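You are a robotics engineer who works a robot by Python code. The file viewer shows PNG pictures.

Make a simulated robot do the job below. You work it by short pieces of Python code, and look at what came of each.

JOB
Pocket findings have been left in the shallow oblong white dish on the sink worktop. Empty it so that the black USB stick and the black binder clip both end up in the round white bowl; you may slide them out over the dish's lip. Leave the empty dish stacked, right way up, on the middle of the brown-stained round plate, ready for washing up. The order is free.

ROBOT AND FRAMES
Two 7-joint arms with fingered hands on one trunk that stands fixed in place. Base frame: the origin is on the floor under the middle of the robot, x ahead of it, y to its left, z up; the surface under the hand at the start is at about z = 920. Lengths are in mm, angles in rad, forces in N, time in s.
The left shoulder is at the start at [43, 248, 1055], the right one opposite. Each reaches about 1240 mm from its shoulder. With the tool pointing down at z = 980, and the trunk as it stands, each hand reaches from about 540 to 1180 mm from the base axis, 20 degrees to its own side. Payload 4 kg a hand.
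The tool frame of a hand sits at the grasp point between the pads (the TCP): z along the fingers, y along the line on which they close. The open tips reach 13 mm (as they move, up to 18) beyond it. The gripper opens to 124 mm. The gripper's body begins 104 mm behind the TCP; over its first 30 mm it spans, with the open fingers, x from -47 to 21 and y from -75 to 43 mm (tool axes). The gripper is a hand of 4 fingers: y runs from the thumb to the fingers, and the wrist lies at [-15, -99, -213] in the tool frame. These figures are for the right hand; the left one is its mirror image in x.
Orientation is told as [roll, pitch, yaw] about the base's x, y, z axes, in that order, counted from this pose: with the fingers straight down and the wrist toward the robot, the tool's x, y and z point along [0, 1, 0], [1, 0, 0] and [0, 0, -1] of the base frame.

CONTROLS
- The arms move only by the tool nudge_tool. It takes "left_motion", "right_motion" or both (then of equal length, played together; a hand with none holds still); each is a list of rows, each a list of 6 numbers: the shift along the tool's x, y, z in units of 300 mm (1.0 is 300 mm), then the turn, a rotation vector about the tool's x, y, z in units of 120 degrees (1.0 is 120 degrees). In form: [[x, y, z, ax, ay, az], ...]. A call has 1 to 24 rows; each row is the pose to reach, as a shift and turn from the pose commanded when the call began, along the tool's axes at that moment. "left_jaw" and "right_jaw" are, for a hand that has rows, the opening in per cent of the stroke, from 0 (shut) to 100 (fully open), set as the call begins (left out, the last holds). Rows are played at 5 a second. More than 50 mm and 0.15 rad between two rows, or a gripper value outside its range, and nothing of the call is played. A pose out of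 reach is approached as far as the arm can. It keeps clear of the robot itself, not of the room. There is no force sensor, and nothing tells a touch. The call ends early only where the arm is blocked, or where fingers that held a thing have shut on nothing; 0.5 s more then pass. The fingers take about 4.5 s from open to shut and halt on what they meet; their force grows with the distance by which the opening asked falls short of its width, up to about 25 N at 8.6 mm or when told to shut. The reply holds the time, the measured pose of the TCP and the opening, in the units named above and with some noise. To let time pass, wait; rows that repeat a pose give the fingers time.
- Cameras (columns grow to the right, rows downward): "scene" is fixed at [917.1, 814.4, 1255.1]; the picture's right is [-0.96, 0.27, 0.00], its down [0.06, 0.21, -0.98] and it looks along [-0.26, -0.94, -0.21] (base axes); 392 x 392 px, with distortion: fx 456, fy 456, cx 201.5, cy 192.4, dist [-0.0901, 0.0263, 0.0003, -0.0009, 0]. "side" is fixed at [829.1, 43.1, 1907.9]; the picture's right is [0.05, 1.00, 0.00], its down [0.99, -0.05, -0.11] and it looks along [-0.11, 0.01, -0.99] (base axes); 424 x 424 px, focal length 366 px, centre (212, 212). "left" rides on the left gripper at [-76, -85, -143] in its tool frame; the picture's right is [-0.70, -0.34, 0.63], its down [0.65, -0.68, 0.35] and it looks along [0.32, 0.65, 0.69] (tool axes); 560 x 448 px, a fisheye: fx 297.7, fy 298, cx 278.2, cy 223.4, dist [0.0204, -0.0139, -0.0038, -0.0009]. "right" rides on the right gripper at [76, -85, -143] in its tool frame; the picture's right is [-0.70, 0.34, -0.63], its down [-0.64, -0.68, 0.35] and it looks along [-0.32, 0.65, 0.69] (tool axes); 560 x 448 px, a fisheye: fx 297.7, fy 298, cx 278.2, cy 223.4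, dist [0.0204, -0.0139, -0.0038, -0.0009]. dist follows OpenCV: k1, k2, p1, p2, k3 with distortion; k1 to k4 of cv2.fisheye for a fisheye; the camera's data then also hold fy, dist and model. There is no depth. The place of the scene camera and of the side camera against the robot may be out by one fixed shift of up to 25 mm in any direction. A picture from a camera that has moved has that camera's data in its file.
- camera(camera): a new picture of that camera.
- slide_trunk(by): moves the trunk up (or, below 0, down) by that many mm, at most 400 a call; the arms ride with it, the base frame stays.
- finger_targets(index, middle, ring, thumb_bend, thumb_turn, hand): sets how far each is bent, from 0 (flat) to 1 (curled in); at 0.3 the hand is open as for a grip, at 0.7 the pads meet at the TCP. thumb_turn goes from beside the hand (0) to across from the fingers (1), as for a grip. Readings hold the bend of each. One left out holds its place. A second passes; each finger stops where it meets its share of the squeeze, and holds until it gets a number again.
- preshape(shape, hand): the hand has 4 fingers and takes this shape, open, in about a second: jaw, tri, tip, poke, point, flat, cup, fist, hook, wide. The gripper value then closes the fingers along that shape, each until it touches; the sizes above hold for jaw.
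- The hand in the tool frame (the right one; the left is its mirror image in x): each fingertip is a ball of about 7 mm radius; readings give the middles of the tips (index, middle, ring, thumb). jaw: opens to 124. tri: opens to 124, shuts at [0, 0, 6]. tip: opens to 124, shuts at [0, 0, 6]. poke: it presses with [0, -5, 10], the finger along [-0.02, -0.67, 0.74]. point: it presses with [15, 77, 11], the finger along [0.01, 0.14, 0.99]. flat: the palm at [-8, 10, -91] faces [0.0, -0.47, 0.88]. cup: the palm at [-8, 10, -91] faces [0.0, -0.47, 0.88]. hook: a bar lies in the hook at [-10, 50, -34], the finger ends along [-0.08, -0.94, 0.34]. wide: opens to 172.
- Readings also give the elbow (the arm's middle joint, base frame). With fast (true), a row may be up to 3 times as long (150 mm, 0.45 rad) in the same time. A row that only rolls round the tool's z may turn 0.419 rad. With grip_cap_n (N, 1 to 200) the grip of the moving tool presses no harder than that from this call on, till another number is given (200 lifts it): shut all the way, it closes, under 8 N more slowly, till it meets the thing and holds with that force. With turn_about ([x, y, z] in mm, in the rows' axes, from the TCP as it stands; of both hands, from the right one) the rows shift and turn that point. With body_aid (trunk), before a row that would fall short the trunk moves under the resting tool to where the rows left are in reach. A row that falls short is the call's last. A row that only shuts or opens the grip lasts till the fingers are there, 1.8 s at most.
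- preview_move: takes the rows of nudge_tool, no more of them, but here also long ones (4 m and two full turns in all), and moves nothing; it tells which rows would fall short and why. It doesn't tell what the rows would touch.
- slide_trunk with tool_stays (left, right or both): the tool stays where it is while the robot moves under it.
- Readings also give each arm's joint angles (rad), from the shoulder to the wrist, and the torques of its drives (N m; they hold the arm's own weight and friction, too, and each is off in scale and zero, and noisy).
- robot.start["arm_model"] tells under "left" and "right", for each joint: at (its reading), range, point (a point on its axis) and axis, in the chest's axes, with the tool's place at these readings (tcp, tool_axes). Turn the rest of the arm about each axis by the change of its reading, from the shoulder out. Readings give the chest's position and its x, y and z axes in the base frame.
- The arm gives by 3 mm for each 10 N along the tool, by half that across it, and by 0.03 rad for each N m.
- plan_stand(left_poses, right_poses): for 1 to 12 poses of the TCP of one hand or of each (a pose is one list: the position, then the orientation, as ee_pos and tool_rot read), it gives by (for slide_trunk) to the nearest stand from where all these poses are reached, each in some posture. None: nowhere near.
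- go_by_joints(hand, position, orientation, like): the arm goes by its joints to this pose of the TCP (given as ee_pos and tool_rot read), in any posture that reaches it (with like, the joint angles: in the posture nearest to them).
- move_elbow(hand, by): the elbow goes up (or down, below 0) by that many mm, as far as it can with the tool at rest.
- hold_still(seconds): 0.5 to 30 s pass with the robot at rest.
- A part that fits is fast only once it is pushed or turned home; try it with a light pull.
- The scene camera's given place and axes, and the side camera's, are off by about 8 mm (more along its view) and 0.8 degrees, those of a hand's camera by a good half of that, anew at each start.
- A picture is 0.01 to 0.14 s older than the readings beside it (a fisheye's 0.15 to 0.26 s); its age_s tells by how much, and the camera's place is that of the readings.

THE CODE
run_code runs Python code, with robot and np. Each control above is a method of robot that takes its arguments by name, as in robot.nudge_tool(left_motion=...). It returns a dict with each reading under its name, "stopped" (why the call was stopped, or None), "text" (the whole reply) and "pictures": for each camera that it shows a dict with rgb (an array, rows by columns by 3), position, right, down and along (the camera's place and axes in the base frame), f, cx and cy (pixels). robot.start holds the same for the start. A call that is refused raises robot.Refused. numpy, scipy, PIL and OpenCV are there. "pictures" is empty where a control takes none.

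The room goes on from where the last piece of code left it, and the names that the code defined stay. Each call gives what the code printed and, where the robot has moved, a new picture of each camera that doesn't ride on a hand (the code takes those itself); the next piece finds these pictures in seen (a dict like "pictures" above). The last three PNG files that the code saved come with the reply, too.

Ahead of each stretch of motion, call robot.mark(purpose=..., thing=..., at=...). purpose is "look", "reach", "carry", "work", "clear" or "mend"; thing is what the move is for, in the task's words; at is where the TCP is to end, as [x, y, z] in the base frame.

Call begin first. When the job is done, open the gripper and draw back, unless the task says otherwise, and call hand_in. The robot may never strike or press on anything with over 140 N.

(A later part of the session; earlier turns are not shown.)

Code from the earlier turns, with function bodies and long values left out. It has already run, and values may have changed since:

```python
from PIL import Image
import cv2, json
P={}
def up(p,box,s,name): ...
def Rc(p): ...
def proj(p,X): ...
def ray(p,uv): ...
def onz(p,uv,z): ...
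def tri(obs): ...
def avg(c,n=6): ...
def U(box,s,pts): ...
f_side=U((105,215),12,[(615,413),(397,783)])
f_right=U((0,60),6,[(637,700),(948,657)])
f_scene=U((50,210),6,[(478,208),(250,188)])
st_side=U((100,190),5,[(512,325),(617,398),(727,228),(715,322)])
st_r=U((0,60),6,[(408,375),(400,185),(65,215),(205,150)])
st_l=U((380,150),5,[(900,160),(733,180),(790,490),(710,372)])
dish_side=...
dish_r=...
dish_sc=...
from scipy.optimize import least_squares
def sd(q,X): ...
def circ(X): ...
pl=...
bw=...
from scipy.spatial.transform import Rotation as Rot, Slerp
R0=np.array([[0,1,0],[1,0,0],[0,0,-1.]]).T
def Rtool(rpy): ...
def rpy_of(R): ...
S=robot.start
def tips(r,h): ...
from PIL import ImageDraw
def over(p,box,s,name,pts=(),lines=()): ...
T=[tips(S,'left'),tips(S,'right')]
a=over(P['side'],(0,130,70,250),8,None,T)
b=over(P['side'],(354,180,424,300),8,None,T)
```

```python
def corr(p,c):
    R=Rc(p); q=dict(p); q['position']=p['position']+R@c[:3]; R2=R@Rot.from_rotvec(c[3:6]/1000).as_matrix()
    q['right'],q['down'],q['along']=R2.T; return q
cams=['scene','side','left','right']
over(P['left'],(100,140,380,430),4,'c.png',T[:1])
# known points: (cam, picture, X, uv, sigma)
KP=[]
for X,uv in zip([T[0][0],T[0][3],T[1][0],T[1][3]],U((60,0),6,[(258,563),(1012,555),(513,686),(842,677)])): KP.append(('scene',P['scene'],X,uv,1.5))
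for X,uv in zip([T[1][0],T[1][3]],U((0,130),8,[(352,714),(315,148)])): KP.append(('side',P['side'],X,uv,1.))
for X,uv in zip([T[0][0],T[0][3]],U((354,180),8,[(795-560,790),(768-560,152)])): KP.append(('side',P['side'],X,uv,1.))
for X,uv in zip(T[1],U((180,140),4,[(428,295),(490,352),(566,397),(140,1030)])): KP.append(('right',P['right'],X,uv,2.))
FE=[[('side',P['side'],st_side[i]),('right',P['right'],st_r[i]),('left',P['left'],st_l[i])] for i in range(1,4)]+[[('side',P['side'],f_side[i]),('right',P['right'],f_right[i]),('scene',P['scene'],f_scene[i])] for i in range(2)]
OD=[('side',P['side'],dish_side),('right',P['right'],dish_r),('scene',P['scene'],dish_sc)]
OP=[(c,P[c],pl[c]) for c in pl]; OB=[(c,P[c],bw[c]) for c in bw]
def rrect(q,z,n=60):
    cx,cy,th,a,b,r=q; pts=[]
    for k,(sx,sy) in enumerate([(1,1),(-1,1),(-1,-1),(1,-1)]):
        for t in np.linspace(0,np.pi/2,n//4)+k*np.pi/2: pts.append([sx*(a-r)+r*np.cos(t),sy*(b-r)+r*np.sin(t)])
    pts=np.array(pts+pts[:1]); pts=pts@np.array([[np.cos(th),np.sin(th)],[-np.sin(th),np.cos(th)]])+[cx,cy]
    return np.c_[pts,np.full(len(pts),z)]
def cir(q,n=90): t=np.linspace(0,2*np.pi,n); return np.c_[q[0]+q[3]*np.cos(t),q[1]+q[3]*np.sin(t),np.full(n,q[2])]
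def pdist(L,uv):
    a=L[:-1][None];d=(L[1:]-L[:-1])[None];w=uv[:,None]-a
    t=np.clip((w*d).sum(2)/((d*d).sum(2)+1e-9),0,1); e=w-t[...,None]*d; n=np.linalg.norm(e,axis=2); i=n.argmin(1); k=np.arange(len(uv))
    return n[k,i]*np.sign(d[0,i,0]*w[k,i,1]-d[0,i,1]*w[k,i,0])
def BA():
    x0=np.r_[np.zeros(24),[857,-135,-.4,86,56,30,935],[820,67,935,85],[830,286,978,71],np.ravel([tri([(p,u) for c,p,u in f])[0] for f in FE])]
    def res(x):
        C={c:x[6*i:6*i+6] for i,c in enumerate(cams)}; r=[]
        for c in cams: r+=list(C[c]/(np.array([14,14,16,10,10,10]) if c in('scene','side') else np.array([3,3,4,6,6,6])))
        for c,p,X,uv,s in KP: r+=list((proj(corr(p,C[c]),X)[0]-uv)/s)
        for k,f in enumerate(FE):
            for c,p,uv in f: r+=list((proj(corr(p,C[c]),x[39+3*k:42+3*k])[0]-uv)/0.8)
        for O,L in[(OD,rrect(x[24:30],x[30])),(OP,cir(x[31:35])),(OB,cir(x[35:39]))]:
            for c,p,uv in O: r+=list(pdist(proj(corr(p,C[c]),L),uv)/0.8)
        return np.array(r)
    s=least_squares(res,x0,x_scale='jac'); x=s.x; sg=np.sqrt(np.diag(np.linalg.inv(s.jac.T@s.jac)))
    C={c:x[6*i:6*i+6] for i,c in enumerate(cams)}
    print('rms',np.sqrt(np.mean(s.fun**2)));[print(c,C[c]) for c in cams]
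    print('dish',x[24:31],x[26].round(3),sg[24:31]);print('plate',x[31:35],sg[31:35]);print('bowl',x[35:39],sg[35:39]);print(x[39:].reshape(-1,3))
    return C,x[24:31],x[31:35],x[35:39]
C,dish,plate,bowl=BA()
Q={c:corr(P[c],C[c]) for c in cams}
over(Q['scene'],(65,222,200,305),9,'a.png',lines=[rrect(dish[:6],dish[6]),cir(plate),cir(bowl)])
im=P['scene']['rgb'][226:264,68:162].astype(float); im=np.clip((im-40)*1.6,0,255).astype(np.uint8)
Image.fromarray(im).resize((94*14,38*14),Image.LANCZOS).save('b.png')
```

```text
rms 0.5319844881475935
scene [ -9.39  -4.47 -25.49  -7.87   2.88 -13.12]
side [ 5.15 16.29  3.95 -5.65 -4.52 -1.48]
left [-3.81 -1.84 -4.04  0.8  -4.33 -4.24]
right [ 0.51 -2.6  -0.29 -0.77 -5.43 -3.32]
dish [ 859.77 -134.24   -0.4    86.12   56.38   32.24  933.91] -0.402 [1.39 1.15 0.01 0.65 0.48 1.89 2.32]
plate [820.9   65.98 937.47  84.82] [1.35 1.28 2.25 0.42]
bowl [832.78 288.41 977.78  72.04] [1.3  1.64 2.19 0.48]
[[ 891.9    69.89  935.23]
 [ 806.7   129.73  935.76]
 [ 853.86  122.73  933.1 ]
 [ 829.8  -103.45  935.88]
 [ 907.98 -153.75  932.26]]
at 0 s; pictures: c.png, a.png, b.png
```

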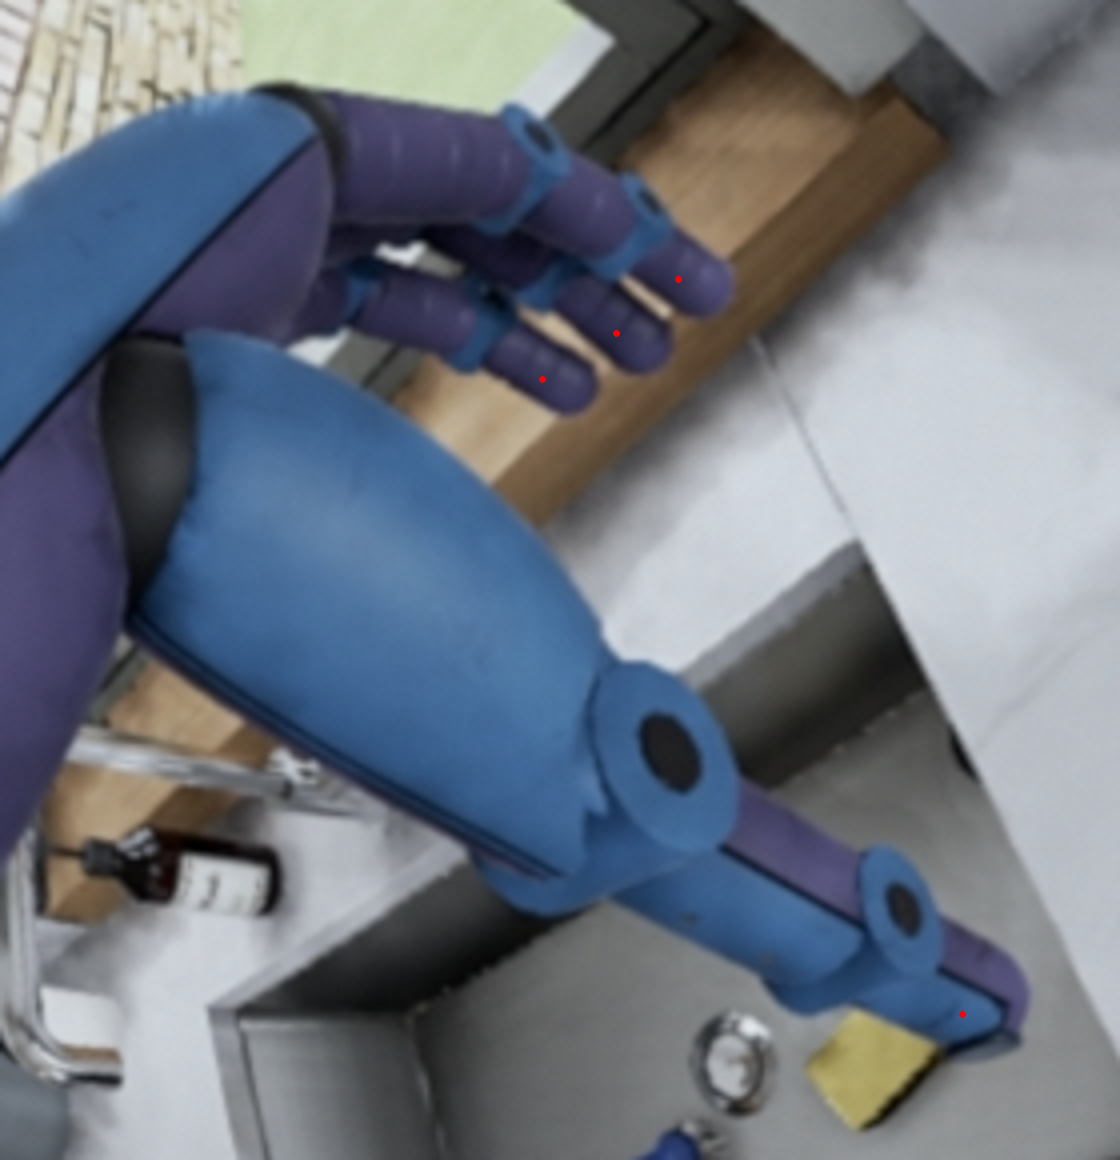

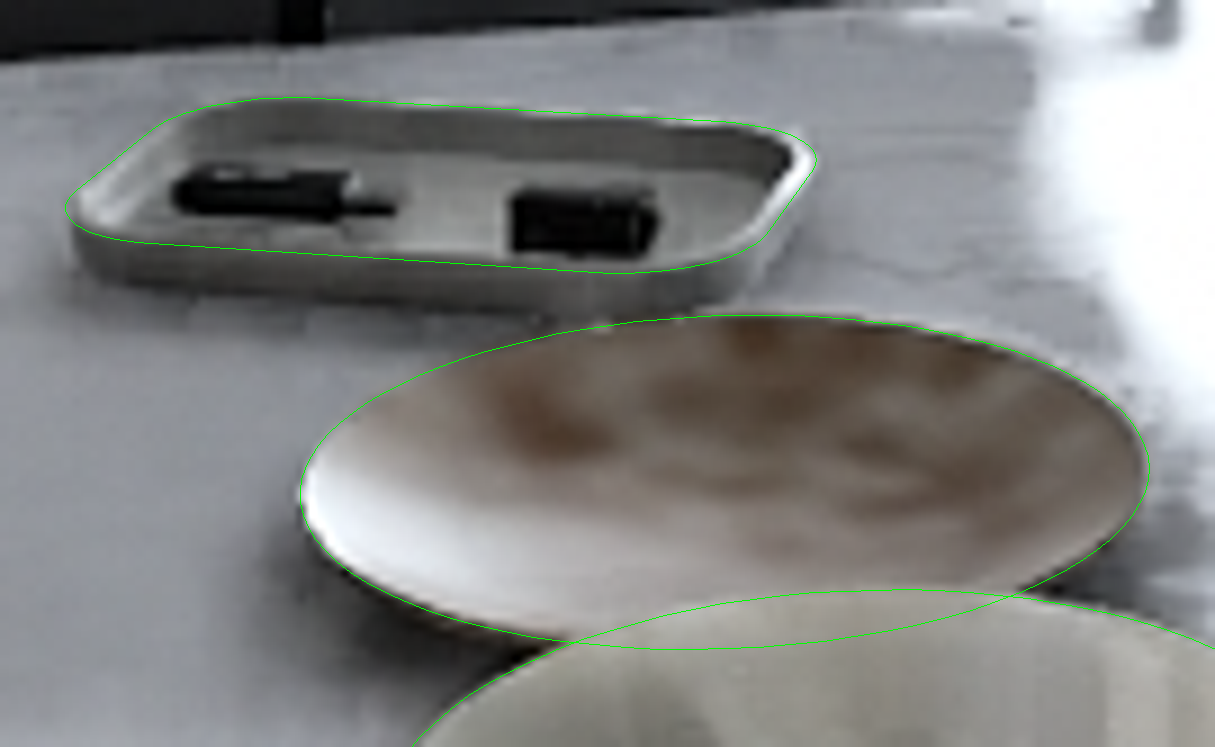

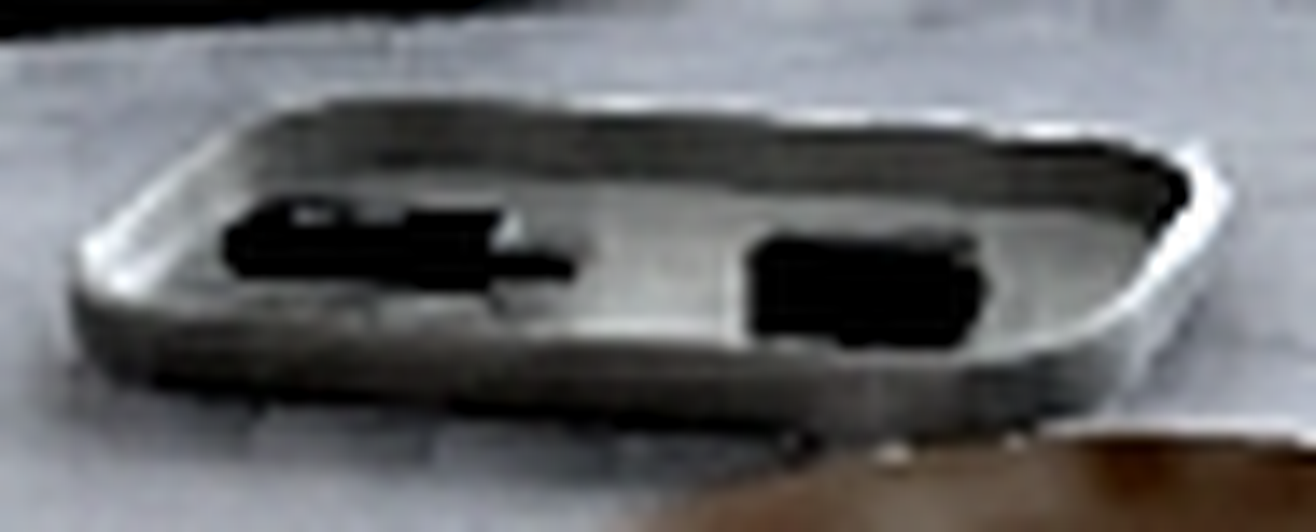

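```python
AM=S['arm_model']
def FK(h,q,r):
    m=AM[h]; R=np.eye(3); t=np.zeros(3); pts=[]
    for i in range(7):
        p=np.array(m['point'][i]); a=np.array(m['axis'][i]); pts.append(R@p+t)
        Ri=Rot.from_rotvec(a/np.linalg.norm(a)*(q[i]-m['at'][i])).as_matrix(); t=R@(p-Ri@p)+t; R=R@Ri
    Cx=np.array(r['chest axes']).T; c=np.array(r['chest position'])
    return Cx@(R@m['tcp']+t)+c, Cx@R@np.array(m['tool_axes']).T, np.array(pts)@Cx.T+c
print(FK('right',S['right_joint angles'],S)[0])
def rows_for(poses,p0,Rs):
    return [list(map(float,np.r_[Rs.T@(p-p0)/300,Rot.from_matrix(Rs.T@R).as_rotvec()/np.radians(120)])) for p,R in poses]
def Rz(a): return Rot.from_euler('z',a).as_matrix()
OFF=15.
# D: dish frame (like tool frame when level), origin at rim-plane centre
Rtd=Rot.from_euler('xy',[-1.5,3],degrees=True).as_matrix()  # tool axes in dish frame
ptd=np.array([OFF,0,0.])
print('tips in dish frame',(np.array(S['right_fingertips'])@Rtd.T+ptd))
def Rdish(t,b,head):
    t,b,head=np.radians([t,b,head]); d=np.array([-np.cos(b),np.sin(b),0]); ax=np.cross(d,[0,0,1.])
    R=R0@Rot.from_rotvec(ax*t).as_matrix(); f=R@[0,.6,.8]
    return Rz(head-np.arctan2(f[1],f[0]))@R
dpts=np.vstack([rrect([0,0,0,86,56.4,32],0),rrect([0,0,0,83,53.5,29],14)])
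dpts=np.vstack([np.linspace(a,b,8) for a,b in zip(dpts[:-1],dpts[1:])])
hpts=np.array([[-33,63,0],[-40,85,-20],[-47,85,-40],[-47,60,-65],[-47,43,-90],[-47,20,-80],[-47,10,-115],[-47,-20,-145],[-47,-47,-130]],float)
hpts=np.vstack([np.linspace(a,b,5) for a,b in zip(hpts[:-1],hpts[1:])])
def bowl_clear(X):
    prof=np.array([[72,978],[68,965],[62,950],[50,936],[30,927],[0,925]],float); prof=np.vstack([np.linspace(a,b,10) for a,b in zip(prof[:-1],prof[1:])])
    rz=np.c_[np.linalg.norm(X[:,:2]-bowl[:2],axis=1),X[:,2]]
    return np.linalg.norm(rz[:,None]-prof[None],axis=2).min()
Lip=np.array([-84,15,0.])
def pour_pose(t,b,head,back=20,cl=12,verbose=False):
    R=Rdish(t,b,head); bb=np.radians(b); d=np.array([-np.cos(bb),np.sin(bb),0]); tt=np.radians(t)
    u=R@(d*np.cos(tt)-np.array([0,0,1.])*np.sin(tt))
    for z in np.arange(1050,972,-1.):
        L=np.r_[bowl[:2]-back*u[:2],z]; o=L-R@Lip; p=o+R@ptd; Rt=R@Rtd
        c1=bowl_clear(dpts@R.T+o); c2=bowl_clear(hpts@Rt.T+p); w=p+Rt@[-15,-99,-213]
        if c1<cl or c2<cl+2 or w[2]<1010: break
    if verbose: print(t,b,head,'u',np.degrees(np.arctan2(u[1],u[0])).round(),'lip',L,'tcp',p,'wrist',w,round(c1),round(c2))
    return p,Rt
Rd0=Rz(dish[2]+np.pi/2)@R0
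pg=np.r_[dish[:2],dish[6]]+Rd0@ptd; Rg=Rd0@Rtd
print(pg,rpy_of(Rg))
seq=[(pg+[0,0,80],Rg),(pg,Rg),(pg+[0,0,85],Rg)]+[pour_pose(t,b,55,verbose=True) for t,b in [(0,15),(20,15),(40,15),(60,15),(80,20),(100,25),(115,25),(125,28)]]
cur=[np.array(S['right_ee_pos']),Rtool(S['right_tool_rot'])]
r=robot.preview_move(right_motion=rows_for(seq,*cur)); print(r)
def IKpath(poses,q,r,n=10):
    q=np.array(q,float); p0,Ra,_=FK('right',q,r)
    for p1,Rb in poses:
        sl=Slerp([0,1],Rot.from_matrix([Ra,Rb]))
        for s in np.linspace(0,1,n+1)[1:]:
            for it in range(2):
                p,R,_=FK('right',q,r); e=np.r_[(p0+(p1-p0)*s-p)/300,(sl(s)*Rot.from_matrix(R).inv()).as_rotvec()]
                J=[]
                for i in range(7):
                    d=q.copy(); d[i]+=1e-4; pp,RR,_=FK('right',d,r); J.append(np.r_[(pp-p)/300,(Rot.from_matrix(RR)*Rot.from_matrix(R).inv()).as_rotvec()]/1e-4)
                q+=np.linalg.pinv(np.array(J).T)@e
        p0,Ra=p1,Rb; print(q,'elbow',FK('right',q,r)[2][3])
IKpath(seq,S['right_joint angles'],S)
```

```text
[ 686.66 -283.31 1216.14]
tips in dish frame [[ 23.35  68.8    2.57]
 [  6.58  68.81   3.75]
 [-11.24  69.99  -0.06]
 [ 14.82 -68.96   2.32]]
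[ 845.96 -128.37  933.91] [ 0.05 -0.03  1.17]
0 15 55 u -20.0 lip [ 813.99  295.25 1003.  ] tcp [ 724.29  339.75 1003.  ] wrist [ 685.62  239.21 1212.26] 11 34
20 15 55 u -47.0 lip [819.25 303.14 995.  ] tcp [ 764.19  379.53 1029.03] wrist [ 732.05  255.31 1226.34] 11 40
40 15 55 u -69.0 lip [825.71 307.12 987.  ] tcp [ 809.18  382.36 1050.96] wrist [ 755.46  219.86 1212.52] 12 44
60 15 55 u -82.0 lip [829.9 308.2 979. ] tcp [ 833.74  359.04 1065.18] wrist [ 753.16  165.14 1171.5 ] 12 45
80 20 55 u -88.0 lip [832.14 308.4  973.  ] tcp [ 851.34  326.08 1069.67] wrist [ 750.87  118.6  1117.17] 15 27
100 25 55 u -92.0 lip [833.42 308.4  978.  ] tcp [ 861.12  290.83 1072.6 ] wrist [ 748.76   84.64 1056.58] 19 14
115 25 55 u -92.0 lip [833.43 308.4  995.  ] tcp [ 860.35  266.92 1082.06] wrist [ 748.31   72.04 1012.32] 30 14
125 28 55 u -92.0 lip [ 833.49  308.4  1031.  ] tcp [ 864.78  253.08 1108.37] wrist [ 753.72   70.5  1009.75] 55 29
{'stopped': None, 'text': 'right hand would fall short: row 1, 2, 3, 4 (row 1: joint 7 at its end (1 is at the shoulder); short by 97.0 mm and 0.401 rad; another posture of the arm reaches the last pose; with body_aid the robot looks for a place from which the rows are in reach)\nright fingertips at the last pose, as now bent (base frame): [[929.0, 268.0, 1092.0], [921.0, 277.0, 1080.0], [914.0, 283.0, 1065.0], [802.0, 239.0, 1138.0]]', 'right hand would fall short': 'row 1, 2, 3, 4 (row 1: joint 7 at its end (1 is at the shoulder); short by 97.0 mm and 0.401 rad; another posture of the arm reaches the last pose; with body_aid the robot looks for a place from which the rows are in reach)', 'right fingertips at the last pose, as now bent (base frame)': [[929.0, 268.0, 1092.0], [921.0, 277.0, 1080.0], [914.0, 283.0, 1065.0], [802.0, 239.0, 1138.0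]], 'pictures': {}}
[ 1.62  0.59 -1.05  1.43 -1.45  1.4  -3.48] elbow [ 490.08 -513.43 1025.09]
[ 1.53  0.62 -1.07  1.47 -1.49  1.32 -3.51] elbow [ 478.76 -524.31  984.17]
[ 1.63  0.59 -1.05  1.42 -1.45  1.4  -3.48] elbow [ 490.76 -512.56 1027.73]
[ 1.75 -0.02 -1.27  1.37 -1.85  1.23 -2.7 ] elbow [ 561.26 -204.71 1073.45]
[ 1.74 -0.09 -1.21  1.18 -1.88  1.24 -2.23] elbow [ 556.56 -166.22 1073.61]
[ 1.68 -0.06 -1.15  1.2  -1.99  1.14 -1.77] elbow [ 559.63 -186.6  1044.24]
[ 1.56  0.03 -1.07  1.34 -2.15  0.98 -1.41] elbow [ 558.12 -232.65  982.64]
[ 1.4   0.08 -0.96  1.44 -2.31  0.83 -1.11] elbow [ 541.07 -259.18  904.43]
[ 1.22  0.07 -0.83  1.5  -2.43  0.65 -0.93] elbow [ 508.   -260.01  821.44]
[ 1.11  0.05 -0.74  1.52 -2.44  0.45 -0.89] elbow [ 480.19 -248.34  772.48]
[ 1.08  0.02 -0.7   1.5  -2.39  0.36 -0.86] elbow [ 473.49 -233.67  762.74]
at 0 s; pictures: scene, side
```

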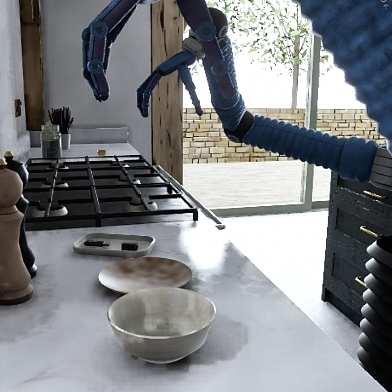

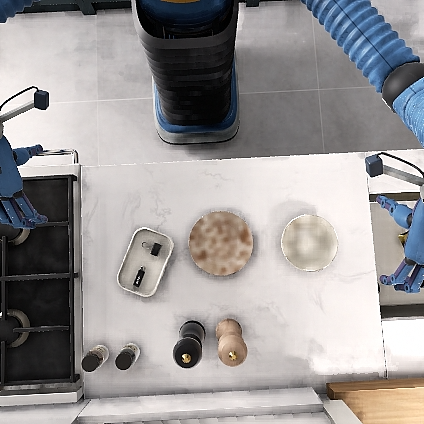

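```python
Mx=np.diag([-1.,1,1]); My=np.diag([1.,-1,1])
RtdL=Mx@Rtd@Mx; ptdL=Mx@ptd
def pourL(t,b,head,**k):
    p,R=pour_pose(t,b,-head,**k); p=p.copy(); p[1]=2*bowl[1]-p[1]; return p,My@R@Mx
Rd0=Rz(dish[2]-np.pi/2)@R0
pg=np.r_[dish[:2],dish[6]]+Rd0@ptdL; Rg=Rd0@RtdL
print(pg,rpy_of(Rg))
print('edge',onz(Q['side'],[(90,166),(220,160),(360,153)],920))
print('sink',onz(Q['side'],[(371,194),(380,293)],920))
print('mills',tri([(Q['side'],(186,358)),(Q['left'],(468,11))]),tri([(Q['side'],(232,355)),(Q['left'],(429,45))]))
def IKpath(h,poses,q,r,n=10):
    q=np.array(q,float); p0,Ra,_=FK(h,q,r)
    for p1,Rb in poses:
        sl=Slerp([0,1],Rot.from_matrix([Ra,Rb]))
        for s in np.linspace(0,1,n+1)[1:]:
            for it in range(2):
                p,R,_=FK(h,q,r); e=np.r_[(p0+(p1-p0)*s-p)/300,(sl(s)*Rot.from_matrix(R).inv()).as_rotvec()]
                J=[]
                for i in range(7):
                    d=q.copy(); d[i]+=1e-4; pp,RR,_=FK(h,d,r); J.append(np.r_[(pp-p)/300,(Rot.from_matrix(RR)*Rot.from_matrix(R).inv()).as_rotvec()]/1e-4)
                q+=np.linalg.pinv(np.array(J).T)@e
        p0,Ra=p1,Rb; k=FK(h,q,r)[2]; print(q,'elbow',k[3].round(),'wrist',k[5].round(),'tcp',p1.round())
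cur=[np.array(S['left_ee_pos']),Rtool(S['left_tool_rot'])]
for hd in [-70,-45]:
    seq=[(pg+[0,0,80],Rg),(pg,Rg),(pg+[0,0,85],Rg)]+[pourL(t,b,hd) for t,b in [(0,15),(20,15),(40,15),(60,15),(80,20),(100,25),(115,25),(125,28)]]
    print(robot.preview_move(left_motion=rows_for(seq,*cur))['text'])
    IKpath('left',seq,S['left_joint angles'],S)
up(P['left'],(0,0,560,448),2,'a.png'); up(P['side'],(0,0,424,424),3,'b.png')
```

```text
[ 845.96 -128.37  933.91] [-0.05 -0.03 -1.97]
edge [[ 594.4  -279.42  920.  ]
 [ 595.5    77.4   920.  ]
 [ 595.18  461.99  920.  ]]
sink [[710.05 481.14 920.  ]
 [973.74 479.42 920.  ]]
mills (array([1050.52,  -18.27, 1148.98]), [array([-0.3, -0.4]), array([-0.6, -0. ])]) (array([1051.02,   74.49, 1147.01]), [array([0.3, 0.3]), array([ 0.5, -0. ])])
every row is in reach
left fingertips at the last pose, as now bent (base frame): [[931.0, 284.0, 1091.0], [922.0, 277.0, 1079.0], [913.0, 273.0, 1064.0], [816.0, 345.0, 1138.0]]
[ 1.58 -0.04 -0.71  0.91  1.52 -1.86 -1.  ] elbow [ 559.  202. 1004.] wrist [ 911.  -42. 1223.] tcp [ 846. -128. 1014.]
[ 1.48 -0.02 -0.74  0.96  1.49 -1.81 -1.03] elbow [552. 214. 950.] wrist [ 911.  -42. 1143.] tcp [ 846. -128.  934.]
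[ 1.59 -0.04 -0.7   0.9   1.52 -1.86 -1.  ] elbow [ 559.  201. 1007.] wrist [ 911.  -42. 1228.] tcp [ 846. -128. 1019.]
[ 1.19  0.65 -0.39  1.77  1.54 -1.81 -0.33] elbow [421. 552. 866.] wrist [ 703.  374. 1212.] tcp [ 715.  267. 1003.]
[ 1.26  0.57 -0.43  1.66  1.47 -1.8   0.23] elbow [454. 517. 883.] wrist [ 744.  347. 1227.] tcp [ 743.  218. 1029.]
[ 1.24  0.53 -0.36  1.57  1.45 -1.71  0.63] elbow [460. 501. 872.] wrist [ 776.  375. 1213.] tcp [ 786.  204. 1051.]
[ 1.16  0.51 -0.23  1.52  1.5  -1.58  0.87] elbow [447. 495. 838.] wrist [ 788.  428. 1172.] tcp [ 815.  220. 1065.]
[ 1.08  0.48 -0.12  1.47  1.57 -1.48  1.07] elbow [433. 484. 803.] wrist [ 798.  474. 1117.] tcp [ 841.  247. 1070.]
[ 1.01  0.43  0.    1.42  1.67 -1.39  1.23] elbow [421. 463. 769.] wrist [ 804.  507. 1057.] tcp [ 860.  279. 1073.]
[ 0.96  0.36  0.1   1.4   1.77 -1.33  1.29] elbow [416. 436. 744.] wrist [ 807.  519. 1012.] tcp [ 865.  302. 1082.]
[ 0.97  0.33  0.13  1.38  1.82 -1.3   1.4 ] elbow [423. 421. 744.] wrist [ 813.  520. 1010.] tcp [ 873.  314. 1108.]
every row is in reach
left fingertips at the last pose, as now bent (base frame): [[924.0, 327.0, 1091.0], [918.0, 316.0, 1079.0], [913.0, 309.0, 1064.0], [794.0, 333.0, 1138.0]]
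[ 1.58 -0.04 -0.71  0.91  1.52 -1.86 -1.  ] elbow [ 559.  202. 1004.] wrist [ 911.  -42. 1223.] tcp [ 846. -128. 1014.]
[ 1.48 -0.02 -0.74  0.96  1.49 -1.81 -1.03] elbow [552. 214. 950.] wrist [ 911.  -42. 1143.] tcp [ 846. -128.  934.]
[ 1.59 -0.04 -0.7   0.9   1.52 -1.86 -1.  ] elbow [ 559.  201. 1007.] wrist [ 911.  -42. 1228.] tcp [ 846. -128. 1019.]
[ 1.21  0.63 -0.46  1.85  1.26 -1.72  0.08] elbow [431. 540. 869.] wrist [ 679.  311. 1212.] tcp [ 735.  219. 1003.]
[ 1.26  0.53 -0.44  1.72  1.17 -1.74  0.59] elbow [462. 499. 876.] wrist [ 728.  304. 1227.] tcp [ 781.  187. 1029.]
[ 1.2   0.49 -0.33  1.67  1.1  -1.65  0.97] elbow [460. 484. 851.] wrist [ 745.  343. 1213.] tcp [ 826.  192. 1051.]
[ 1.08  0.47 -0.16  1.7   1.09 -1.5   1.2 ] elbow [436. 476. 801.] wrist [ 733.  396. 1172.] tcp [ 846.  219. 1065.]
[ 0.96  0.41  0.    1.72  1.11 -1.37  1.39] elbow [411. 454. 750.] wrist [ 723.  442. 1117.] tcp [ 858.  255. 1070.]
[ 0.87  0.31  0.16  1.72  1.18 -1.25  1.51] elbow [391. 414. 705.] wrist [ 715.  475. 1057.] tcp [ 861.  291. 1073.]
[ 0.83  0.22  0.26  1.71  1.28 -1.15  1.51] elbow [383. 372. 680.] wrist [ 712.  487. 1012.] tcp [ 856.  314. 1082.]
[ 0.85  0.17  0.31  1.69  1.33 -1.11  1.58] elbow [393. 349. 683.] wrist [ 717.  489. 1010.] tcp [ 858.  329. 1108.]
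at 0 s; pictures: scene, side, a.png, b.png
```

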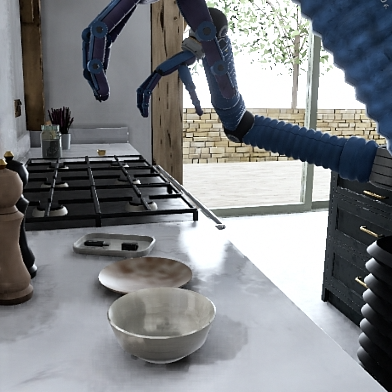

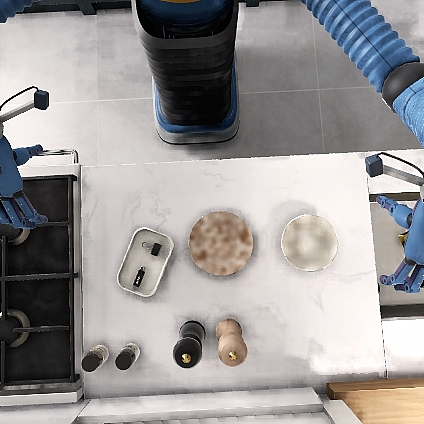

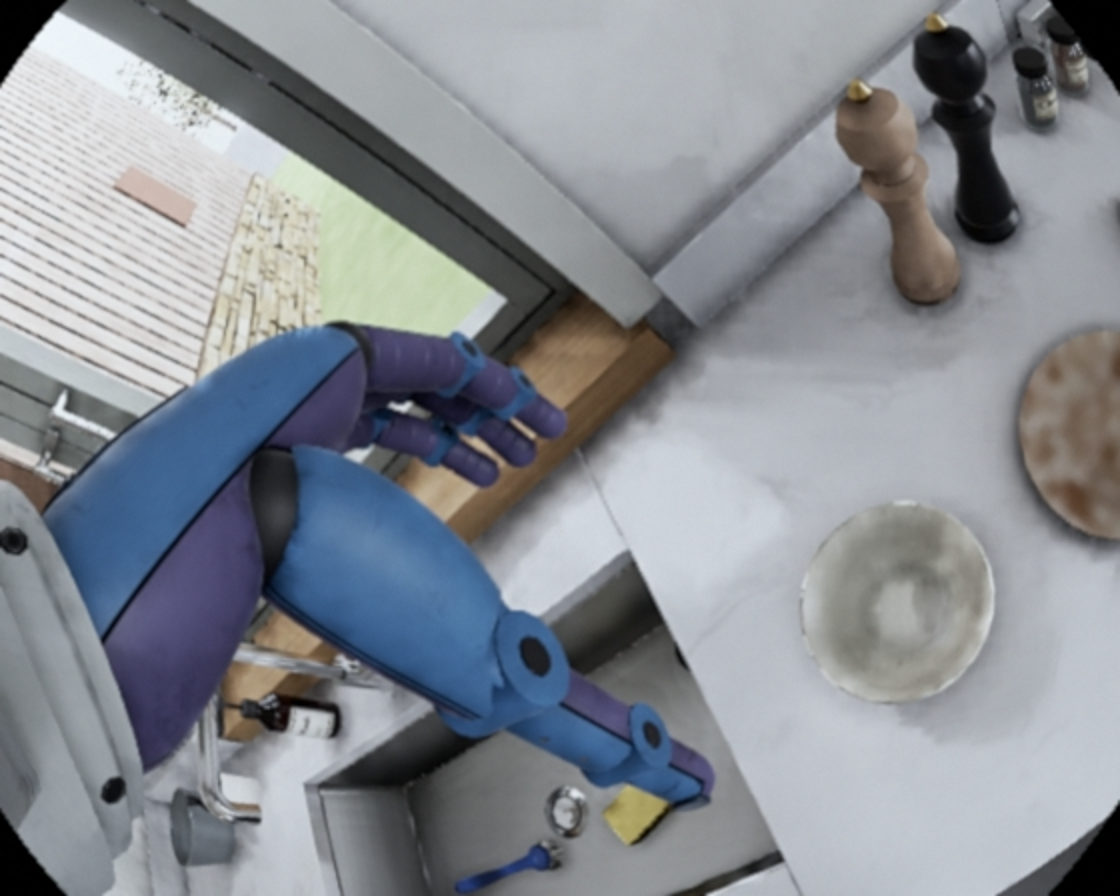

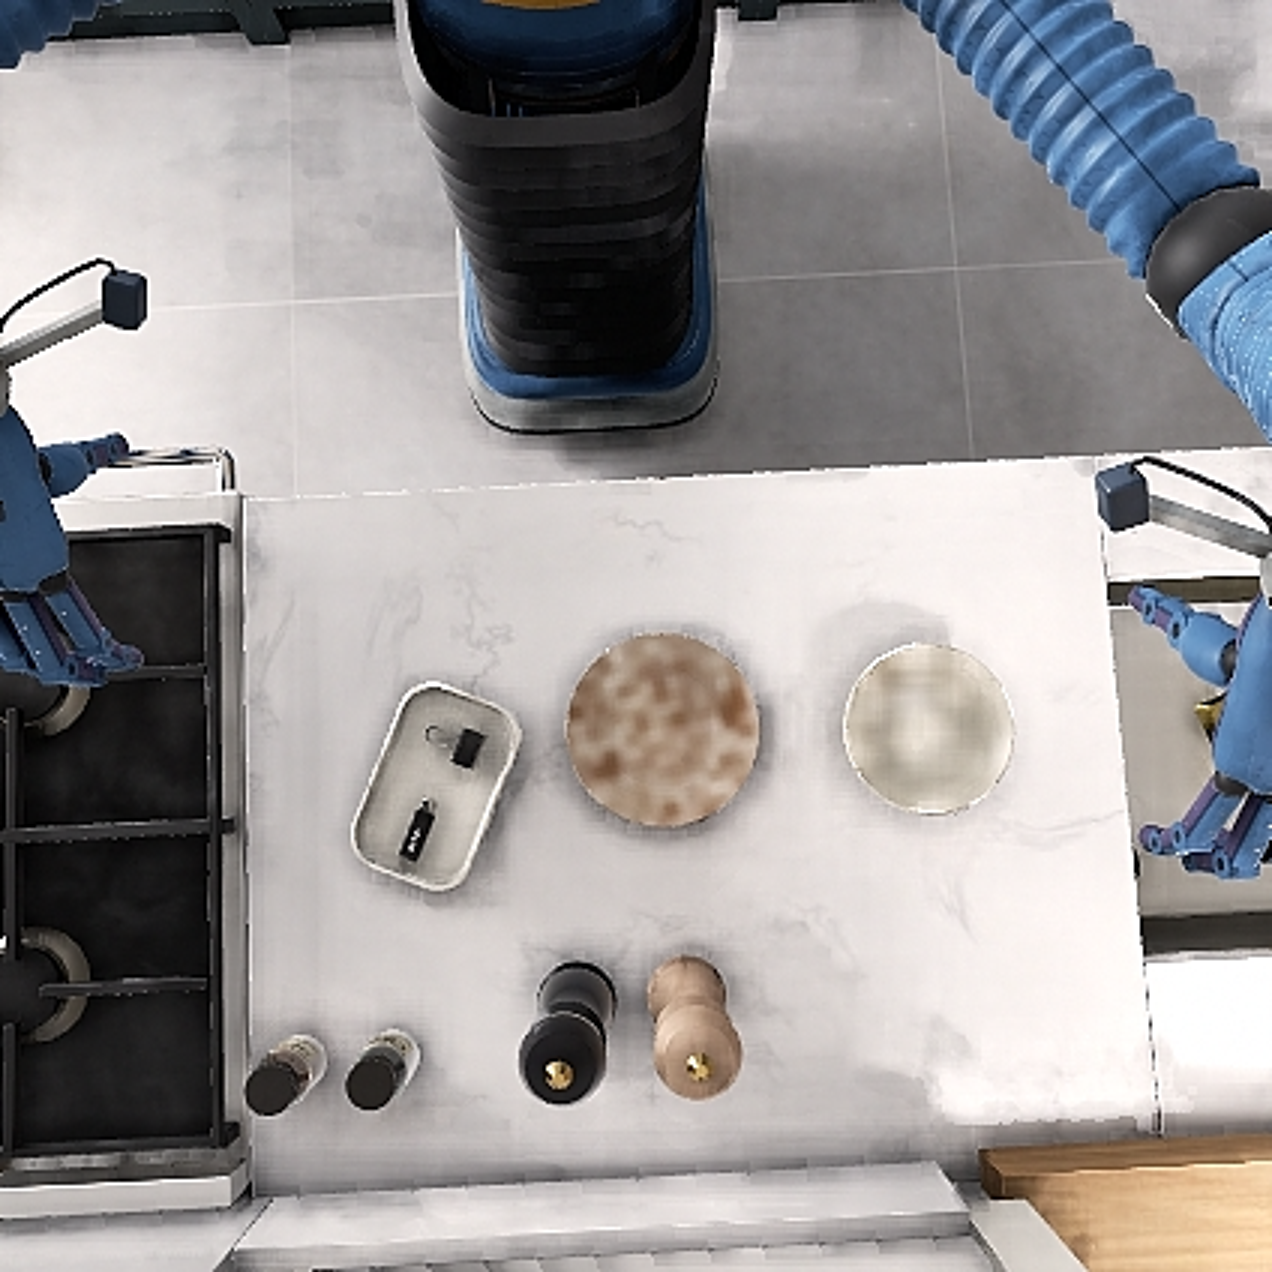

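```python
def elbow_to(h,q,r,dz):
    q=np.array(q,float); p0,Ra,k=FK(h,q,r); z0=k[3][2]
    for s in np.linspace(0,1,11)[1:]:
        def f(x):
            p,R,k=FK(h,x,r); return np.r_[p-p0,300*Rot.from_matrix(R@Ra.T).as_rotvec(),k[3][2]-z0-dz*s]
        q=least_squares(f,q).x
    return q
for dz in [260,340]:
    q=elbow_to('left',S['left_joint angles'],S,dz); print('dz',dz,q,FK('left',q,S)[2][3])
    seq=[(pg+[0,0,80],Rg),(pg,Rg),(pg+[0,0,85],Rg)]+[pourL(t,b,-60) for t,b in [(0,15),(20,15),(40,15),(60,15),(80,20),(100,25),(115,25),(125,28)]]
    IKpath('left',seq,q,S)
```

```text
dz 260 [ 2.62  0.74 -2.11  1.39  1.82 -1.24  0.56] [ 313.95  574.85 1356.53]
[ 1.93  0.12 -1.6   0.91  2.37 -1.47 -1.15] elbow [ 552.  273. 1159.] wrist [ 911.  -42. 1223.] tcp [ 846. -128. 1014.]
[ 1.86  0.14 -1.63  0.96  2.33 -1.39 -1.18] elbow [ 558.  285. 1119.] wrist [ 911.  -42. 1143.] tcp [ 846. -128.  934.]
[ 1.94  0.12 -1.59  0.9   2.37 -1.47 -1.15] elbow [ 552.  272. 1161.] wrist [ 911.  -42. 1228.] tcp [ 846. -128. 1019.]
[ 2.17  1.   -1.84  1.81  2.06 -0.99 -0.31] elbow [ 328.  666. 1179.] wrist [ 690.  350. 1212.] tcp [ 720.  247. 1003.]
[ 2.21  0.89 -1.9   1.69  2.12 -0.95  0.24] elbow [ 360.  631. 1208.] wrist [ 735.  330. 1227.] tcp [ 757.  204. 1029.]
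[ 2.19  0.9  -1.92  1.61  2.23 -0.82  0.59] elbow [ 363.  632. 1200.] wrist [ 762.  364. 1213.] tcp [ 801.  197. 1051.]
[ 2.1   0.97 -1.87  1.6   2.4  -0.66  0.71] elbow [ 346.  657. 1161.] wrist [ 764.  418. 1172.] tcp [ 828.  218. 1065.]
[ 1.95  1.03 -1.76  1.57  2.64 -0.57  0.73] elbow [ 333.  676. 1113.] wrist [ 766.  465. 1117.] tcp [ 848.  249. 1070.]
[ 1.73  1.07 -1.56  1.55  2.96 -0.53  0.64] elbow [ 323.  687. 1054.] wrist [ 767.  499. 1057.] tcp [ 861.  284. 1073.]
[ 1.51  1.07 -1.35  1.53  3.23 -0.56  0.49] elbow [ 319.  686. 1002.] wrist [ 767.  512. 1012.] tcp [ 862.  307. 1082.]
[ 1.46  1.05 -1.27  1.51  3.36 -0.58  0.51] elbow [323. 682. 988.] wrist [ 773.  513. 1010.] tcp [ 868.  321. 1108.]
dz 340 [ 2.83  0.59 -2.53  1.39  2.14 -1.01  0.46] [ 273.26  517.61 1436.53]
[ 2.02  0.11 -1.78  0.91  2.55 -1.41 -1.22] elbow [ 544.  269. 1193.] wrist [ 911.  -42. 1223.] tcp [ 846. -128. 1014.]
[ 1.94  0.13 -1.81  0.96  2.51 -1.33 -1.25] elbow [ 553.  279. 1156.] wrist [ 911.  -42. 1143.] tcp [ 846. -128.  934.]
[ 2.02  0.11 -1.78  0.9   2.55 -1.42 -1.22] elbow [ 544.  268. 1196.] wrist [ 911.  -42. 1228.] tcp [ 846. -128. 1019.]
[ 2.41  0.94 -2.15  1.81  2.24 -0.86 -0.41] elbow [ 314.  649. 1247.] wrist [ 690.  350. 1212.] tcp [ 720.  247. 1003.]
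[ 2.44  0.81 -2.24  1.69  2.36 -0.81  0.09] elbow [ 345.  606. 1283.] wrist [ 735.  330. 1227.] tcp [ 757.  204. 1029.]
[ 2.41  0.81 -2.26  1.61  2.52 -0.7   0.41] elbow [ 351.  606. 1274.] wrist [ 762.  364. 1213.] tcp [ 801.  197. 1051.]
[ 2.31  0.91 -2.19  1.6   2.71 -0.58  0.5 ] elbow [ 340.  640. 1225.] wrist [ 764.  418. 1172.] tcp [ 828.  218. 1065.]
[ 2.15  1.   -2.05  1.57  2.94 -0.52  0.51] elbow [ 332.  667. 1166.] wrist [ 766.  465. 1117.] tcp [ 848.  249. 1070.]
[ 1.92  1.06 -1.84  1.55  3.23 -0.53  0.44] elbow [ 324.  684. 1100.] wrist [ 767.  499. 1057.] tcp [ 861.  284. 1073.]
[ 1.72  1.08 -1.63  1.53  3.49 -0.58  0.3 ] elbow [ 321.  688. 1049.] wrist [ 767.  512. 1012.] tcp [ 862.  307. 1082.]
[ 1.67  1.07 -1.57  1.51  3.62 -0.62  0.32] elbow [ 325.  686. 1037.] wrist [ 773.  513. 1010.] tcp [ 868.  321. 1108.]
at 0 s; pictures: none, as the robot has not moved
```

```python
def cdist(X): return np.hypot(np.maximum(595-X[:,0],0),np.maximum(X[:,2]-920,0))
def IKpath(h,poses,q,r,n=8,show=None):
    q=np.array(q,float); p0,Ra,_=FK(h,q,r)
    for j,(p1,Rb) in enumerate(poses):
        sl=Slerp([0,1],Rot.from_matrix([Ra,Rb]))
        for s in np.linspace(0,1,n+1)[1:]:
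            for it in range(2):
                p,R,_=FK(h,q,r); e=np.r_[(p0+(p1-p0)*s-p)/300,(sl(s)*Rot.from_matrix(R).inv()).as_rotvec()]
                J=[]
                for i in range(7):
                    d=q.copy(); d[i]+=1e-4; pp,RR,_=FK(h,d,r); J.append(np.r_[(pp-p)/300,(Rot.from_matrix(RR)*Rot.from_matrix(R).inv()).as_rotvec()]/1e-4)
                q+=np.linalg.pinv(np.array(J).T)@e
        p0,Ra=p1,Rb; k=FK(h,q,r)[2]
        if show is None or j in show: print(' ',j,q,'elbow',k[3].round(),'wrist',k[5].round(),'tcp',p1.round(),'clear',cdist(np.linspace(k[3],k[5],30)).min().round())
for dz in [140,200]:
  q=elbow_to('left',S['left_joint angles'],S,dz)
  for hd in [-45,-30,-15]:
    print(dz,hd)
    seq=[(pg+[0,0,80],Rg),(pg,Rg),(pg+[0,0,85],Rg)]+[pourL(t,b,hd) for t,b in [(0,15),(20,15),(40,15),(60,15),(80,20),(100,28),(115,30),(125,32)]]
    IKpath('left',seq,q,S,show=[1,3,8,9,10])
```

```text
140 -45
  1 [ 1.7   0.12 -1.28  0.96  2.   -1.53 -1.08] elbow [ 563.  276. 1048.] wrist [ 911.  -42. 1143.] tcp [ 846. -128.  934.] clear 132.0
  3 [ 1.8   0.96 -1.35  1.85  1.65 -1.16  0.15] elbow [ 367.  655. 1086.] wrist [ 679.  311. 1212.] tcp [ 735.  219. 1003.] clear 239.0
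  8 [ 1.41  1.1  -1.13  1.71  2.01 -0.34  1.54] elbow [298. 697. 988.] wrist [ 718.  475. 1063.] tcp [ 866.  292. 1074.] clear 119.0
  9 [ 1.14  1.05 -0.84  1.7   2.3  -0.27  1.32] elbow [289. 686. 920.] wrist [ 715.  488. 1022.] tcp [ 864.  316. 1084.] clear 71.0
  10 [ 1.01  0.98 -0.64  1.69  2.43 -0.28  1.25] elbow [292. 667. 873.] wrist [ 719.  491. 1010.] tcp [ 864.  330. 1102.] clear 48.0
140 -30
  1 [ 1.7   0.12 -1.28  0.96  2.   -1.53 -1.08] elbow [ 563.  276. 1048.] wrist [ 911.  -42. 1143.] tcp [ 846. -128.  934.] clear 132.0
  3 [ 1.87  0.91 -1.44  1.86  1.47 -1.15  0.49] elbow [ 385.  637. 1108.] wrist [ 679.  271. 1213.] tcp [ 756.  196. 1003.] clear 248.0
  8 [ 1.36  1.13 -1.08  1.85  0.88 -0.36  2.67] elbow [281. 705. 980.] wrist [ 673.  439. 1063.] tcp [ 864.  301. 1074.] clear 124.0
  9 [ 1.06  1.08 -0.77  1.86  0.62 -0.23  2.96] elbow [268. 694. 909.] wrist [ 668.  451. 1022.] tcp [ 856.  323. 1084.] clear 79.0
  10 [ 0.92  1.   -0.59  1.85  0.56 -0.17  3.04] elbow [269. 675. 861.] wrist [ 670.  454. 1010.] tcp [ 852.  336. 1102.] clear 58.0
140 -15
  1 [ 1.7   0.12 -1.28  0.96  2.   -1.53 -1.08] elbow [ 563.  276. 1048.] wrist [ 911.  -42. 1143.] tcp [ 846. -128.  934.] clear 132.0
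  3 [ 1.93  0.85 -1.52  1.84  1.32 -1.21  0.81] elbow [ 406.  613. 1131.] wrist [ 688.  231. 1213.] tcp [ 783.  179. 1003.] clear 255.0
  8 [ 1.35  1.13 -1.09  1.97  0.37 -0.65  3.18] elbow [283. 704. 977.] wrist [ 640.  392. 1063.] tcp [ 860.  308. 1074.] clear 129.0
  9 [ 1.11  1.11 -0.87  1.98  0.01 -0.56  3.55] elbow [266. 700. 924.] wrist [ 631.  403. 1022.] tcp [ 846.  328. 1084.] clear 89.0
  10 [ 0.97  1.05 -0.7   1.97 -0.17 -0.5   3.74] elbow [263. 687. 881.] wrist [ 633.  407. 1010.] tcp [ 839.  340. 1102.] clear 72.0
200 -45
  1 [ 1.79  0.14 -1.47  0.96  2.18 -1.45 -1.13] elbow [ 561.  284. 1087.] wrist [ 911.  -42. 1143.] tcp [ 846. -128.  934.] clear 170.0
  3 [ 2.06  0.97 -1.68  1.85  1.77 -1.    0.12] elbow [ 349.  657. 1156.] wrist [ 679.  311. 1213.] tcp [ 735.  219. 1003.] clear 274.0
  8 [ 1.64  1.13 -1.43  1.71  2.3  -0.24  1.33] elbow [ 295.  703. 1037.] wrist [ 718.  475. 1063.] tcp [ 866.  292. 1074.] clear 135.0
  9 [ 1.26  1.1  -1.    1.7   2.59 -0.22  1.08] elbow [287. 696. 952.] wrist [ 715.  488. 1022.] tcp [ 864.  316. 1084.] clear 81.0
  10 [ 1.09  1.03 -0.78  1.69  2.71 -0.24  1.02] elbow [290. 680. 902.] wrist [ 719.  491. 1010.] tcp [ 864.  330. 1102.] clear 57.0
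200 -30
  1 [ 1.79  0.14 -1.47  0.96  2.18 -1.45 -1.13] elbow [ 561.  284. 1087.] wrist [ 911.  -42. 1143.] tcp [ 846. -128.  934.] clear 170.0
  3 [ 2.15  0.91 -1.8   1.86  1.59 -0.97  0.5 ] elbow [ 364.  635. 1190.] wrist [ 679.  271. 1213.] tcp [ 756.  196. 1003.] clear 286.0
  8 [ 1.6   1.17 -1.4   1.85  0.71 -0.28  2.93] elbow [ 278.  712. 1031.] wrist [ 673.  439. 1063.] tcp [ 864.  301. 1074.] clear 137.0
  9 [ 1.17  1.12 -0.93  1.86  0.37 -0.19  3.26] elbow [266. 704. 940.] wrist [ 668.  451. 1022.] tcp [ 856.  323. 1084.] clear 86.0
  10 [ 0.98  1.04 -0.67  1.85  0.29 -0.14  3.35] elbow [267. 685. 882.] wrist [ 670.  454. 1010.] tcp [ 852.  336. 1102.] clear 63.0
200 -15
  1 [ 1.79  0.14 -1.47  0.96  2.18 -1.45 -1.13] elbow [ 561.  284. 1087.] wrist [ 911.  -42. 1143.] tcp [ 846. -128.  934.] clear 170.0
  3 [ 2.23  0.82 -1.91  1.84  1.45 -0.99  0.86] elbow [ 383.  603. 1227.] wrist [ 688.  231. 1213.] tcp [ 783.  179. 1003.] clear 293.0
  8 [ 1.68  1.17 -1.49  1.97  0.26 -0.6   3.43] elbow [ 280.  712. 1046.] wrist [ 640.  392. 1063.] tcp [ 860.  308. 1074.] clear 141.0
  9 [ 1.44  1.18 -1.29  1.98 -0.16 -0.57  3.86] elbow [266. 715. 999.] wrist [ 631.  403. 1022.] tcp [ 846.  328. 1084.] clear 100.0
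  10 [ 1.31  1.17 -1.15  1.97 -0.39 -0.56  4.13] elbow [263. 712. 971.] wrist [ 633.  407. 1009.] tcp [ 839.  340. 1102.] clear 85.0
at 0 s; pictures: none, as the robot has not moved
```

```python
st={'p':np.array(S['left_ee_pos']),'R':Rtool(S['left_tool_rot']),'r':S}
def meas(r=None):
    r=r or st['r']; return np.array(r['left_ee_pos']),Rtool(r['left_tool_rot'])
def show(r):
    for k in ['stopped','time','left_ee_pos','left_tool_rot','left_width','left_bend','left_fingertips','left_joint angles','left_joint torques','left_elbow','chest position']: print(k,r.get(k))
def path(way,vl=42,va=0.13,ease=True):
    ps=np.array([st['p']]+[w[0] for w in way]); Rs=Rot.from_matrix([st['R']]+[w[1] for w in way])
    d=np.maximum(np.linalg.norm(np.diff(ps,axis=0),axis=1)/vl,(Rs[1:]*Rs[:-1].inv()).magnitude()/va)+1e-6; s=np.r_[0,np.cumsum(d)]
    n=int(np.ceil(s[-1]+(1.5 if ease else 0))); w=np.ones(n)
    if ease and n>=4: w[[0,-1]]=0.45; w[[1,-2]]=0.8
    u=np.minimum(np.cumsum(w)/w.sum()*s[-1],s[-1]); sl=Slerp(s,Rs)
    return [(np.array([np.interp(x,s,ps[:,i]) for i in range(3)]),sl(x).as_matrix()) for x in u]
def play(poses,**k):
    assert len(poses)<=24,len(poses)
    r=robot.nudge_tool(left_motion=rows_for(poses,st['p'],st['R']),**k); st['r']=r
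    if r['stopped']: print(r['text']); st['p'],st['R']=meas(r)
    else: st['p'],st['R']=poses[-1][0].copy(),poses[-1][1].copy()
    p,R=meas(r); print('err',p-st['p'],np.round(Rot.from_matrix(R@st['R'].T).as_rotvec()*1000))
    return r
def bez(cp,Ra,Rb,n=20,rs=lambda s:s):
    from math import comb
    m=len(cp)-1; sl=Slerp([0,1],Rot.from_matrix([Ra,Rb]))
    return [(sum(comb(m,i)*s**i*(1-s)**(m-i)*np.array(cp[i],float) for i in range(m+1)),sl(np.clip(rs(s),0,1)).as_matrix()) for s in np.linspace(0,1,n+1)[1:]]
robot.mark(purpose='reach',thing='shallow oblong white dish',at=[float(v) for v in pg])
r=robot.move_elbow(hand='left',by=160); show(r); st['r']=r
ph=pg+[0,0,70]
poses=path(bez([st['p'],ph+[0,70,130],ph],st['R'],Rg)); print(len(poses))
pv=robot.preview_move(left_motion=rows_for(poses,st['p'],st['R']))['text']; print(pv)
if 'every row is in reach' in pv and r['left_elbow'][2]>1220:
    r=play(poses); show(r)
    H1=robot.camera(camera='left')['pictures']['left']; R1=robot.camera(camera='right')['pictures']['right']; r1=r
    over(corr(H1,C['left']),(0,0,560,448),2,'a.png',[tips(r,'left')],[rrect(dish[:6],dish[6]),cir(plate)])
    over(corr(R1,C['right']),(0,0,560,448),2,'b.png',[tips(r,'left')],[rrect(dish[:6],dish[6]),cir(plate)])
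```

```text
stopped None
time 2.1
left_ee_pos [834.6, 346.3, 1262.9]
left_tool_rot [0.002, 0.005, 0.0]
left_width 123.5
left_bend [0.3, 0.3, 0.3, 0.3, 0.98]
left_fingertips [[-7.9, 68.6, 5.0], [9.2, 69.7, 4.9], [26.0, 70.2, 0.4], [-0.4, -69.3, 0.6]]
left_joint angles [2.278, 0.801, -1.546, 1.386, 1.508, -1.508, 0.586]
left_joint torques [34.3, -16.7, 20.29, -4.95, -0.27, 0.68, 0.02]
left_elbow [374.5, 594.5, 1257.3]
chest position [9.2, 0.0, 1059.4]
18
every row is in reach
left fingertips at the last pose, as now bent (base frame): [[811.0, -188.0, 1002.0], [826.0, -195.0, 1002.0], [842.0, -202.0, 1006.0], [872.0, -64.0, 1003.0]]
err [-0.96  1.57  2.49] [4. 0. 2.]
stopped None
time 6.8
left_ee_pos [845.0, -126.8, 1006.4]
left_tool_rot [-0.054, -0.023, -1.969]
left_width 123.5
left_bend [0.3, 0.3, 0.3, 0.3, 0.98]
left_fingertips [[-7.9, 68.6, 5.0], [9.2, 69.7, 4.9], [26.0, 70.2, 0.4], [-0.4, -69.3, 0.6]]
left_joint angles [1.789, 0.122, -1.271, 0.962, 2.056, -1.573, -1.035]
left_joint torques [47.95, -4.92, 17.95, 0.84, 0.64, 0.43, 0.12]
left_elbow [565.3, 277.4, 1093.6]
chest position [9.8, -2.5, 1058.1]
at 7 s; pictures: scene, side, a.png, b.png
```

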